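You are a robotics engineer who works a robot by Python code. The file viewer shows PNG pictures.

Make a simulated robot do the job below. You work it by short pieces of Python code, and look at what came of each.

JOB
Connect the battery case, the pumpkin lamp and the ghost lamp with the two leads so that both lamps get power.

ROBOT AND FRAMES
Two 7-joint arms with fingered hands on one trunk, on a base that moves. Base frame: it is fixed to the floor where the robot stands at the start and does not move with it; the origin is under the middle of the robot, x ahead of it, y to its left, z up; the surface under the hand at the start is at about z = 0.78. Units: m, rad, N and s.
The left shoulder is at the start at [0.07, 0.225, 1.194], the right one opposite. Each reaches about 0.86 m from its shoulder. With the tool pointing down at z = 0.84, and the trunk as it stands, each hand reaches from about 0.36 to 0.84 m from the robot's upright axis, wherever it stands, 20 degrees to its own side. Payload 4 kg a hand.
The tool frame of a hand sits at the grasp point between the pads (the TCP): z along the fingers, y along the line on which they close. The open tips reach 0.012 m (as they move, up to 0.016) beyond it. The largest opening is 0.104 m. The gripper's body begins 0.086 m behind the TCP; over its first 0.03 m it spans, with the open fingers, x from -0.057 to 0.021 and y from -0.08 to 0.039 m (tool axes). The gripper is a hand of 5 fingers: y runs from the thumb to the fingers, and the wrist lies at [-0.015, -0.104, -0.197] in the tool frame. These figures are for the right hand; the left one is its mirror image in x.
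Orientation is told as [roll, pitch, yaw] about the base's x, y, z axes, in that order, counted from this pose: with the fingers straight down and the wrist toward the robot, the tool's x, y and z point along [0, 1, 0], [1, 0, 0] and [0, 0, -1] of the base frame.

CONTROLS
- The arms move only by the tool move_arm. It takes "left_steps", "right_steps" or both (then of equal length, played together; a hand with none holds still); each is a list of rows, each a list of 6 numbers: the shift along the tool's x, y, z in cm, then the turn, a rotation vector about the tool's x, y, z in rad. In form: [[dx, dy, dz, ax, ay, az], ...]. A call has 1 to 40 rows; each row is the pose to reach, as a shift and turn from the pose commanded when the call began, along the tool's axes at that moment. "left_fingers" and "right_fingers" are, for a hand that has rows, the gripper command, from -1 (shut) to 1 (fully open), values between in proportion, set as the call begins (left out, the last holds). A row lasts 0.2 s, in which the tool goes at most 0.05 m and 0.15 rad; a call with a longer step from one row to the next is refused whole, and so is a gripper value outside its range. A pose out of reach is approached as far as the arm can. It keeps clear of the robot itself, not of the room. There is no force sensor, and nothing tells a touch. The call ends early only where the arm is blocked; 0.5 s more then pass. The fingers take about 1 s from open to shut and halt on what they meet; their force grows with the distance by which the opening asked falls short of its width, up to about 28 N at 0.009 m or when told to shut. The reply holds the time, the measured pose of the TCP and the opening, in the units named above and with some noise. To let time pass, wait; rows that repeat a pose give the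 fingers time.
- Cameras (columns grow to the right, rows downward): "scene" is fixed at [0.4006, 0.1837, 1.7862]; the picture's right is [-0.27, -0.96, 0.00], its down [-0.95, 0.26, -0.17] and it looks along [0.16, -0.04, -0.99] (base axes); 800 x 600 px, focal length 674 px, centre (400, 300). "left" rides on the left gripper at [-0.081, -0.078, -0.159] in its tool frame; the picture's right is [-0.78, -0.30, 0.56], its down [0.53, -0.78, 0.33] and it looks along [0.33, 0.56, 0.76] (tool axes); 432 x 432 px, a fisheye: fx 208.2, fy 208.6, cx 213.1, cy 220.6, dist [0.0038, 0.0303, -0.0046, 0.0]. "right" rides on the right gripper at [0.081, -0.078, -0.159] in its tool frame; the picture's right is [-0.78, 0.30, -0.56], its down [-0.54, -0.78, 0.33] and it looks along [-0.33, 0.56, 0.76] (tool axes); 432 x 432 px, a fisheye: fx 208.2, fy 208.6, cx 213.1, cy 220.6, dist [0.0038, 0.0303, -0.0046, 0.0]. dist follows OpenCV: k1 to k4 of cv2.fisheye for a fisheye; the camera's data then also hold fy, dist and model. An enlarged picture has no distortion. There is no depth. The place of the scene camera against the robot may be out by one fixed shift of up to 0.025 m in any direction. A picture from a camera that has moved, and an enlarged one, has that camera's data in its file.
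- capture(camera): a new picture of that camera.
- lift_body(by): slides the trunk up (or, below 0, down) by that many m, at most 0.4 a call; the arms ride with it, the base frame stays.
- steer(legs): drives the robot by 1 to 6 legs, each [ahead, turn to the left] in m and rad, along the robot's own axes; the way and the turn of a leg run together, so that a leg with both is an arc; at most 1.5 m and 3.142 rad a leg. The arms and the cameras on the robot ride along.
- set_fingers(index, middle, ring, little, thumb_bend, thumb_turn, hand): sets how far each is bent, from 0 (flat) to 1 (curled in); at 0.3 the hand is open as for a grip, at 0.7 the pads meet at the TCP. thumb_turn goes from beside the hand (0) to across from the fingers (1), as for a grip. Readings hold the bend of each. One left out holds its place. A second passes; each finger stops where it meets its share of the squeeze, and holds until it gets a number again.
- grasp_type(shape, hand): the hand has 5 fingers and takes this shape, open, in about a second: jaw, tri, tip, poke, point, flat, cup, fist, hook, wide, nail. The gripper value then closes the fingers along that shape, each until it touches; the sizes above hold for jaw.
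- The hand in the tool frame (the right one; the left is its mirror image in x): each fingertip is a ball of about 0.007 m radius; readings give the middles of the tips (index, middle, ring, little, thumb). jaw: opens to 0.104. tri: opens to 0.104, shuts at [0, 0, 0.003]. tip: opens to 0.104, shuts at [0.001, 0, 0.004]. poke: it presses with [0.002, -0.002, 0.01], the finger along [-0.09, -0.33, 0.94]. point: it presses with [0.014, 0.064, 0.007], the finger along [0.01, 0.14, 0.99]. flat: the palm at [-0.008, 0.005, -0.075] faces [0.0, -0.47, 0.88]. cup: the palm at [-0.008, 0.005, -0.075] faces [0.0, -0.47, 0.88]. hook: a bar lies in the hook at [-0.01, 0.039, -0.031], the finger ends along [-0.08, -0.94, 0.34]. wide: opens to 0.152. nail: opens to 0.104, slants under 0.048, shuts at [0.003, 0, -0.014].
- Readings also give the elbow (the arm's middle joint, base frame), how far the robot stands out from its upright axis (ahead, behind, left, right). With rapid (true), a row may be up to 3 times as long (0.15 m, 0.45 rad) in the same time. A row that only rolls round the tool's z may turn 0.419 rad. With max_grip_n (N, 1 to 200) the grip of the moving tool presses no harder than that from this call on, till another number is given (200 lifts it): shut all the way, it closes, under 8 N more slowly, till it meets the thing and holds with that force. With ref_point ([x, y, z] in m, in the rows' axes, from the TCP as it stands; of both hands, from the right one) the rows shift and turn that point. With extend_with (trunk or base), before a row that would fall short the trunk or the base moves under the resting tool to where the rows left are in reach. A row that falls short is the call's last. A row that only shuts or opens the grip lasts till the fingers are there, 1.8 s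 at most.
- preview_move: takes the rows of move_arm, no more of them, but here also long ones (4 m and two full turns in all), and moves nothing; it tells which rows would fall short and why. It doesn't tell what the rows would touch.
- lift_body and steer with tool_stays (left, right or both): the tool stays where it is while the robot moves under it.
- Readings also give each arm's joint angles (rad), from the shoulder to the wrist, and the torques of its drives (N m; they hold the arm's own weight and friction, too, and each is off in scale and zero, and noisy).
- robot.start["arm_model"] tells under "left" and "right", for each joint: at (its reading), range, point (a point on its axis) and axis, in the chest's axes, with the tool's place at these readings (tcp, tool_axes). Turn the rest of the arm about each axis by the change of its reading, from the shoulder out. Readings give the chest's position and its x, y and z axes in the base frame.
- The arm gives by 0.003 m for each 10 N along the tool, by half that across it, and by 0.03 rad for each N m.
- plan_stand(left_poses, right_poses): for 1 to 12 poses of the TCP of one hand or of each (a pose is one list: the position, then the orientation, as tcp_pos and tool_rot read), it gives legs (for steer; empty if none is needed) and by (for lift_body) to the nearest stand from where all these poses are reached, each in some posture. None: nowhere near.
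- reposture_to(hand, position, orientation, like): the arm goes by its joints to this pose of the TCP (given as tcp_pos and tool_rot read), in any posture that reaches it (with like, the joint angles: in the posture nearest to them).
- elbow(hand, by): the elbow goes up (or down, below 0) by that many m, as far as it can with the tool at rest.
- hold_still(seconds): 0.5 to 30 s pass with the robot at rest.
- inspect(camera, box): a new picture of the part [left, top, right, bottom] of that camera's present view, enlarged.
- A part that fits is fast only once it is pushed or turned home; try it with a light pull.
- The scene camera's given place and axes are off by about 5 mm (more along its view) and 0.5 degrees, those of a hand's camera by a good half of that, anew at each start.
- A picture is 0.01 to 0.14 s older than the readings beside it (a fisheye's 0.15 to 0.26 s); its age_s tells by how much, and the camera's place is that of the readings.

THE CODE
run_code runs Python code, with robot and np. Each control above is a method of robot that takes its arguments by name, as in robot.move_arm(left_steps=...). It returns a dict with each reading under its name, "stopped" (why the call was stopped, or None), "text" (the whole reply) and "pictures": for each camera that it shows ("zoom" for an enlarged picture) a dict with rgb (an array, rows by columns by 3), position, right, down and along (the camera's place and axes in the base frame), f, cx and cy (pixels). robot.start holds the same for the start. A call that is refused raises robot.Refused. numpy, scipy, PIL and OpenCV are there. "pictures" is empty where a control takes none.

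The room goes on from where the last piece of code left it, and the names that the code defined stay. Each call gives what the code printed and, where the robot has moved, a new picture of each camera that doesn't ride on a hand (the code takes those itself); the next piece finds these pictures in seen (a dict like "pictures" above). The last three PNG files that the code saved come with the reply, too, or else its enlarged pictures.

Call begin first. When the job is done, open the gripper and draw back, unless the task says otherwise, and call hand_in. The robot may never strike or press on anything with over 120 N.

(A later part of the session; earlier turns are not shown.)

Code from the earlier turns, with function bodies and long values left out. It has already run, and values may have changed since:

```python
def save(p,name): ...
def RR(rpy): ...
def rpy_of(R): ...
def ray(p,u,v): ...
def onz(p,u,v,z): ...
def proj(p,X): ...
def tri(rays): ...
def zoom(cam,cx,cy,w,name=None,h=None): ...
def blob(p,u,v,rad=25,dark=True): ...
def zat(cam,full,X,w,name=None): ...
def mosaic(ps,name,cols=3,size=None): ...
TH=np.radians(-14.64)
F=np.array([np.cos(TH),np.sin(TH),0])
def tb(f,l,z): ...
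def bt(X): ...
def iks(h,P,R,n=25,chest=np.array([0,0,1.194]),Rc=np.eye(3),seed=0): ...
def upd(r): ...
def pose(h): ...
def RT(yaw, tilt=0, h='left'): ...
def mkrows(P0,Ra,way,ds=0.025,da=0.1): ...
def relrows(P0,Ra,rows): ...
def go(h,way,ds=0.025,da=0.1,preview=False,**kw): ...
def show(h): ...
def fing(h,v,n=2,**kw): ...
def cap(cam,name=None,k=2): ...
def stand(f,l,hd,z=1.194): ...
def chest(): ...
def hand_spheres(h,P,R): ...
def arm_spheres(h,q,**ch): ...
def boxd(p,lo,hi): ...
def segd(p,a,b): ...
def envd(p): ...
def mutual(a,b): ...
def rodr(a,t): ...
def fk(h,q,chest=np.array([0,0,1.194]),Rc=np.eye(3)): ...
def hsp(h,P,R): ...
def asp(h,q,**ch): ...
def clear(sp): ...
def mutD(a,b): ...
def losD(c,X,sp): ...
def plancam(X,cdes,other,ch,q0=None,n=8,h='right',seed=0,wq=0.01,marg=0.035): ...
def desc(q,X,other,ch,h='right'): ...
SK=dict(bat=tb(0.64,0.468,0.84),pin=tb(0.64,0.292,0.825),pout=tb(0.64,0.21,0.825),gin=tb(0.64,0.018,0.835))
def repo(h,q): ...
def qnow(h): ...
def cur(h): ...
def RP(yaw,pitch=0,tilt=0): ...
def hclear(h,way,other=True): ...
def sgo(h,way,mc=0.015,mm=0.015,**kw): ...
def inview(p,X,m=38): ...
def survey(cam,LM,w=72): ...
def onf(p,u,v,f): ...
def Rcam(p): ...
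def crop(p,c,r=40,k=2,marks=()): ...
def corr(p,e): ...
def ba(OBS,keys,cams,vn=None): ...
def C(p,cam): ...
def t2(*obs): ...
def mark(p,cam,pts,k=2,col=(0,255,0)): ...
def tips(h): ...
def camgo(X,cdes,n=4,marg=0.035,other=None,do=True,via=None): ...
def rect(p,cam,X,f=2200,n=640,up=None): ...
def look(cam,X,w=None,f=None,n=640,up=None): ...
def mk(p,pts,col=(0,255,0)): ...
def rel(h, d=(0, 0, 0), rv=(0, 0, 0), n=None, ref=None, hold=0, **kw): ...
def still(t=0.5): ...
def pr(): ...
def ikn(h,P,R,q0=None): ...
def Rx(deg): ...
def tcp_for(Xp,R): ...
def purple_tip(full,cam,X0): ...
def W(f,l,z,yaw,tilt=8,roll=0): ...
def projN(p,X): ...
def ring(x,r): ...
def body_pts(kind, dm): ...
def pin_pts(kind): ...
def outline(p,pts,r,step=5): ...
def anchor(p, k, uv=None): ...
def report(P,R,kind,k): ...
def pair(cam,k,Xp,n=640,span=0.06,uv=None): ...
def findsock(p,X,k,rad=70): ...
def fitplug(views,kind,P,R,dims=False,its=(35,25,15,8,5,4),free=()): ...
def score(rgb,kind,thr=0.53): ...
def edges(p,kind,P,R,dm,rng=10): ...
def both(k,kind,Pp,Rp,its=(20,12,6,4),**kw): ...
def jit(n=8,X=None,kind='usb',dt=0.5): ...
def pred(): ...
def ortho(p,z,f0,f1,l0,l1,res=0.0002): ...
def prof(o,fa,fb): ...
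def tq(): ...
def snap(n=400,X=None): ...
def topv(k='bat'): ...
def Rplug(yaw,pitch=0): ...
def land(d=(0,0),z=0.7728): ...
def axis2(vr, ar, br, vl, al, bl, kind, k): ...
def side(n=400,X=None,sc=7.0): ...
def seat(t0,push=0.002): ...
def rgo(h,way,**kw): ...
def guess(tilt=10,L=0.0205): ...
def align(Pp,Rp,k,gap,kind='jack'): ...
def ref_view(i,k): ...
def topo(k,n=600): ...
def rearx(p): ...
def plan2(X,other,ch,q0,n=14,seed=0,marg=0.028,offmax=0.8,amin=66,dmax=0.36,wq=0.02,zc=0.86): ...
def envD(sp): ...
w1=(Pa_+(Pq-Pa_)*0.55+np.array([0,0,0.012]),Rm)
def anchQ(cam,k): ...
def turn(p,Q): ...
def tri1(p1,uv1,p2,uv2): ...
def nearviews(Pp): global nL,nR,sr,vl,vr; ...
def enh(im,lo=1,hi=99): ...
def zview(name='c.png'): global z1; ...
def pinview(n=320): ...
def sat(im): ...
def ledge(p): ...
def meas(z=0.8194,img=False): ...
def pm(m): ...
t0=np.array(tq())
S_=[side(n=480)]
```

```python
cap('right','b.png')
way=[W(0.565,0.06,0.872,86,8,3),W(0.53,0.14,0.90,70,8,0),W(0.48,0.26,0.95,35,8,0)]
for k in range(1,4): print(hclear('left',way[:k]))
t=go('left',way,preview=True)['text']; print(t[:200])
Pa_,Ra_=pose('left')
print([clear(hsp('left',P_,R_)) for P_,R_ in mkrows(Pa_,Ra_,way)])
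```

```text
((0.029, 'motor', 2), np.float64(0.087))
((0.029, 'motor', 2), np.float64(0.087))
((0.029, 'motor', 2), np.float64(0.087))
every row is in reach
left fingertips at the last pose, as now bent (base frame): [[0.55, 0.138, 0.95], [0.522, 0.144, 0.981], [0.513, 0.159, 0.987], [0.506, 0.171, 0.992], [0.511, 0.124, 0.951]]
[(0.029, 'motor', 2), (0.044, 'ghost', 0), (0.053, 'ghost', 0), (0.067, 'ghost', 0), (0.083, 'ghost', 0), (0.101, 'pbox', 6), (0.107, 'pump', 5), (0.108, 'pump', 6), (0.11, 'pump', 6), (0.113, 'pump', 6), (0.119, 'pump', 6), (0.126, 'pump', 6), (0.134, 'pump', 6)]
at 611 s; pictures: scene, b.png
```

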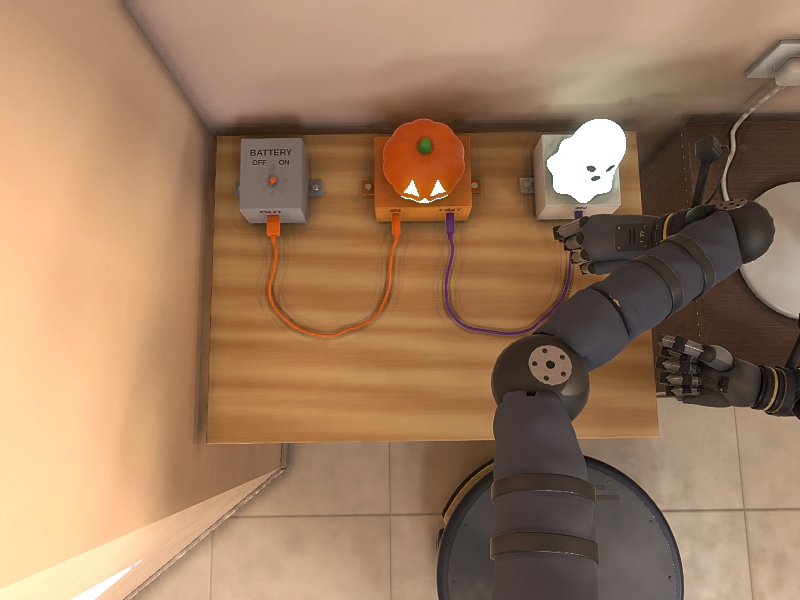

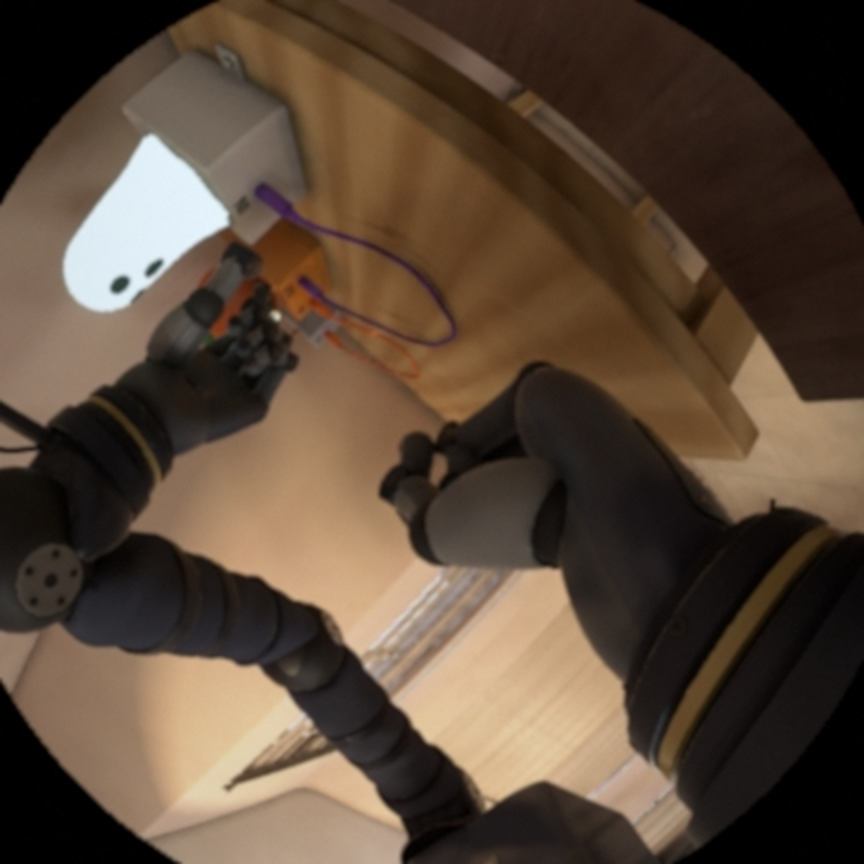

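```python
sgo('left',way,ds=0.015,da=0.07); still(); show('left'); print(clear(cur('left')))
ins=[look('right',SK[k]-0.015*F,n=400,f=np.linalg.norm(SK[k]-cap('right')['position'])*400/0.08) for k in('gin','pout','pin','bat')]
mosaic(ins,'a.png',cols=4)
Rb=RR(np.radians([-165.1,49.8,72.2])+[0,0,TH]); wb=[w1,(tb(0.3293,-0.1184,0.915),Rb)]
print(hclear('right',wb)); t=go('right',wb,preview=True)['text']; print(t[:150])
if t.startswith('every'): sgo('right',wb,ds=0.015,da=0.06); still(); show('right'); print(clear(cur('right')))
cap('left','b.png')
```

```text
left tcp(table) [0.4803 0.2606 0.9371] rpy [-8.1 -0.1 34.8] gap 0.0273 q [1.41, 1.251, -1.735, 2.239, 0.653, -1.323, 1.834] elb [0.194 0.482 1.201]
(0.037, 'lwall', 14)
((0.033, 'cab', 2), np.float64(0.272))
every row is in reach
right fingertips at the last pose, as now bent (base frame): [[0.254, -0.232, 0.881], [0.243, -0.223, 0.886], [0.228, -0.216, 0.
right tcp(table) [ 0.3282 -0.1179  0.9146] rpy [-164.8   49.7   72.5] gap 0.096 q [-0.3, 0.862, -0.757, 2.03, 0.019, 0.436, -2.66] elb [ 0.024 -0.516  1.002]
(0.058, 'cab', 0)
at 618 s; pictures: scene, a.png, b.png
```

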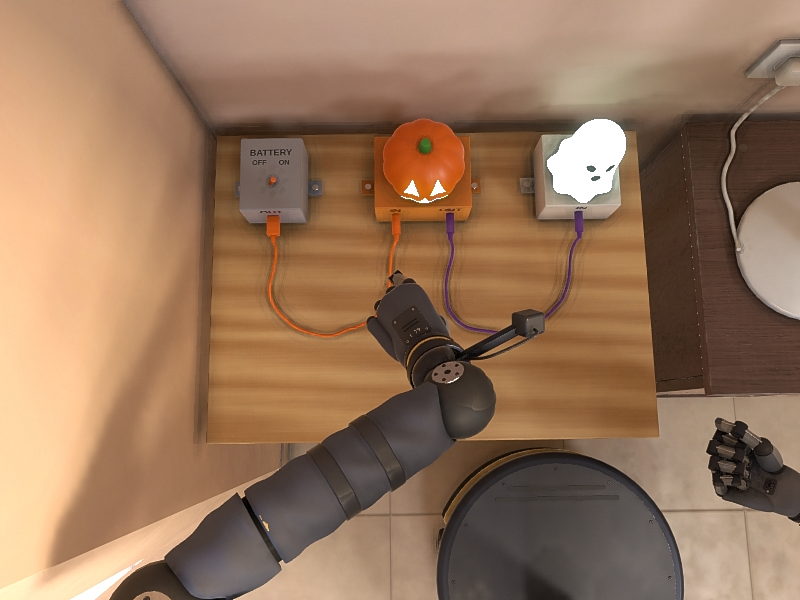

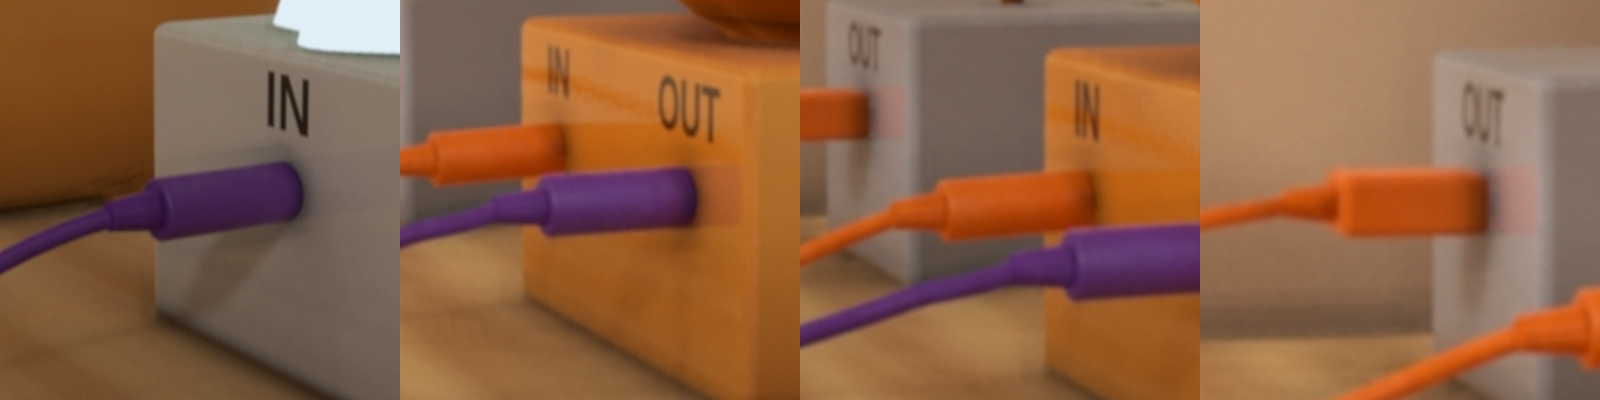

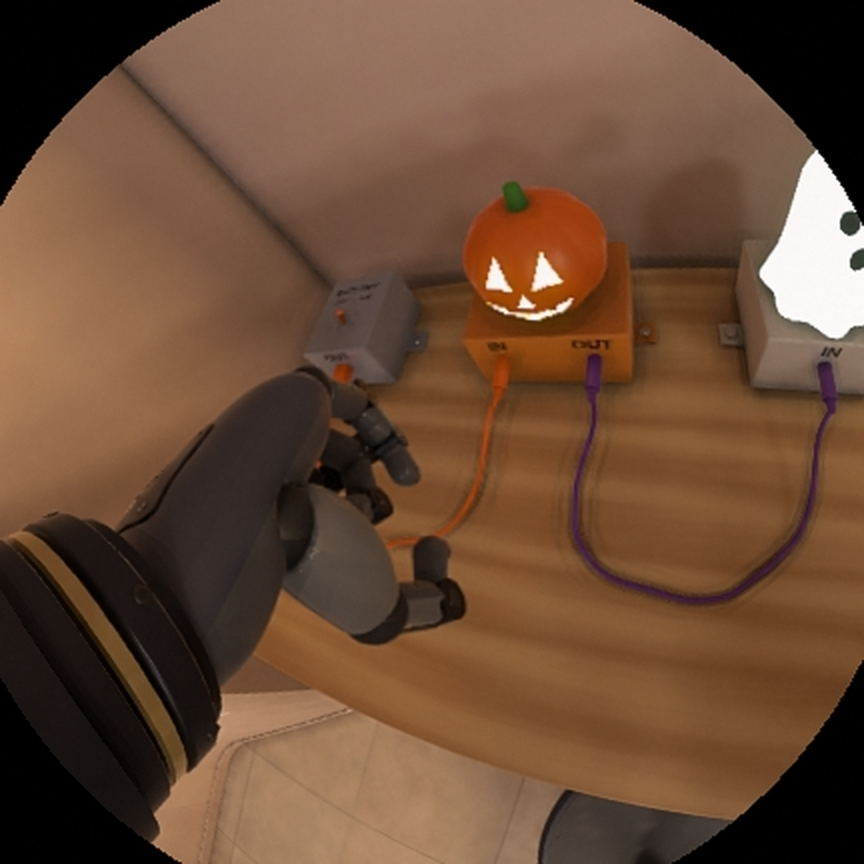

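```python
way=[W(0.475,0.20,1.0,35,8,0)]
print(hclear('left',way)); t=go('left',way,preview=True)['text']; print(t[:100])
if t.startswith('every'): sgo('left',way,ds=0.015,da=0.07)
upd(robot.grasp_type(shape='jaw',hand='left')); upd(robot.grasp_type(shape='jaw',hand='right'))
still(5); show('left'); show('right'); print(clear(cur('left')),clear(cur('right')))
sc=cap('scene'); mosaic([robot.start['pictures']['scene'],sc],'a.png',cols=2)
cap('left','b.png')
```

```text
((0.138, 'pump', 6), np.float64(0.319))
every row is in reach
left fingertips at the last pose, as now bent (base frame): [[0.531, 0.084, 1.
left tcp(table) [0.4766 0.2021 0.9857] rpy [-8.1 -0.1 34.8] gap 0.1034 q [1.48, 1.101, -1.642, 2.314, 0.78, -1.548, 1.909] elb [0.242 0.464 1.205]
right tcp(table) [ 0.3283 -0.1177  0.9147] rpy [-165.    49.7   72.4] gap 0.1029 q [-0.3, 0.862, -0.757, 2.03, 0.019, 0.436, -2.658] elb [ 0.024 -0.516  1.002]
(0.056, 'lwall', 14) (0.058, 'cab', 0)
at 627 s; pictures: scene, a.png, b.png
```

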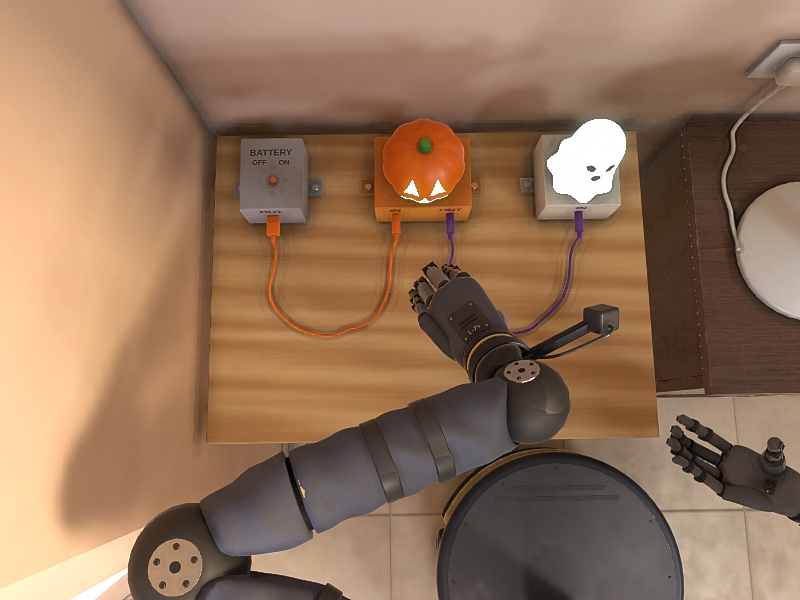

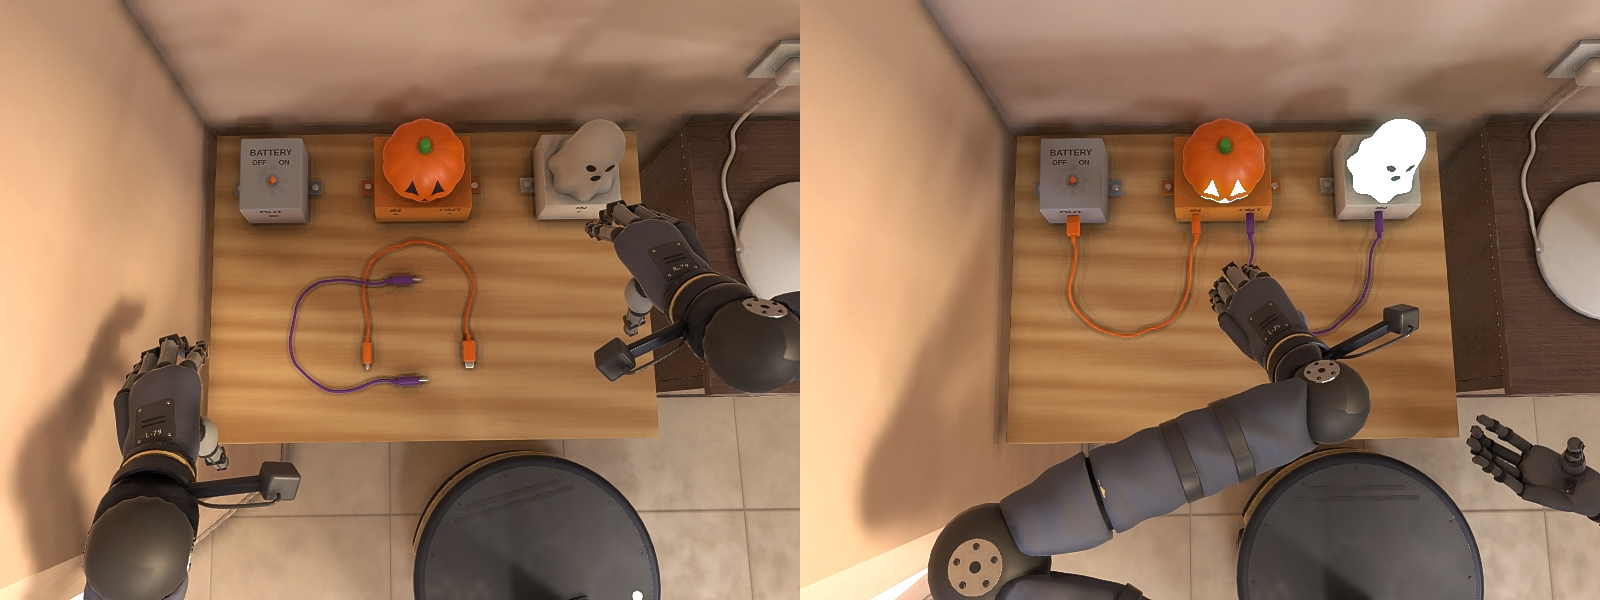

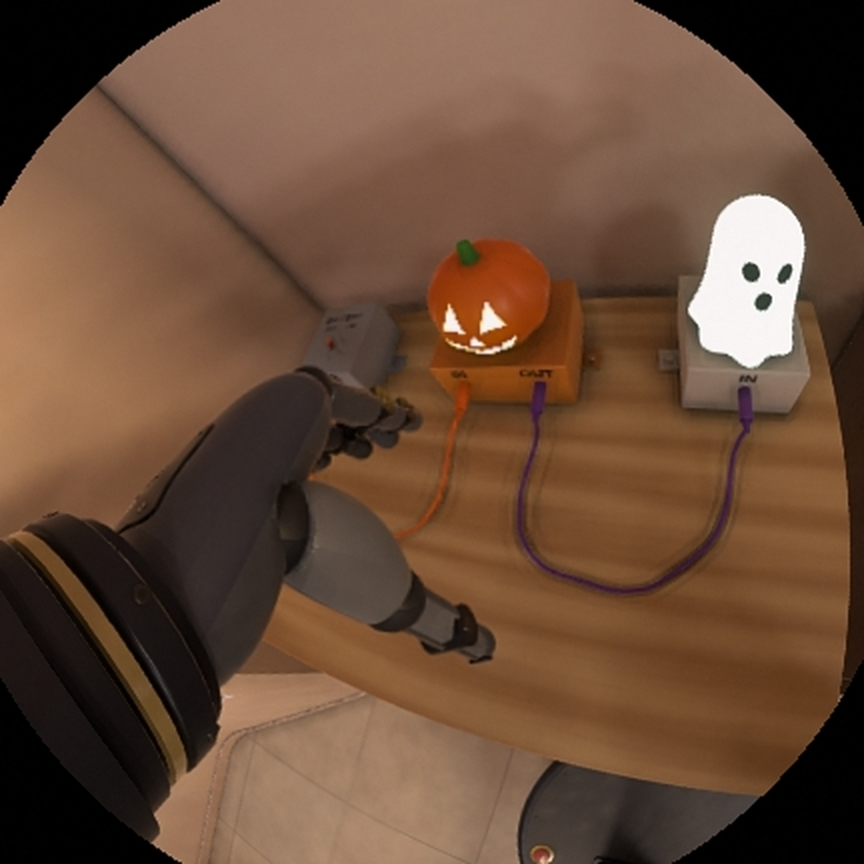

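Request:
hand_in()

```text
Handed in.
```

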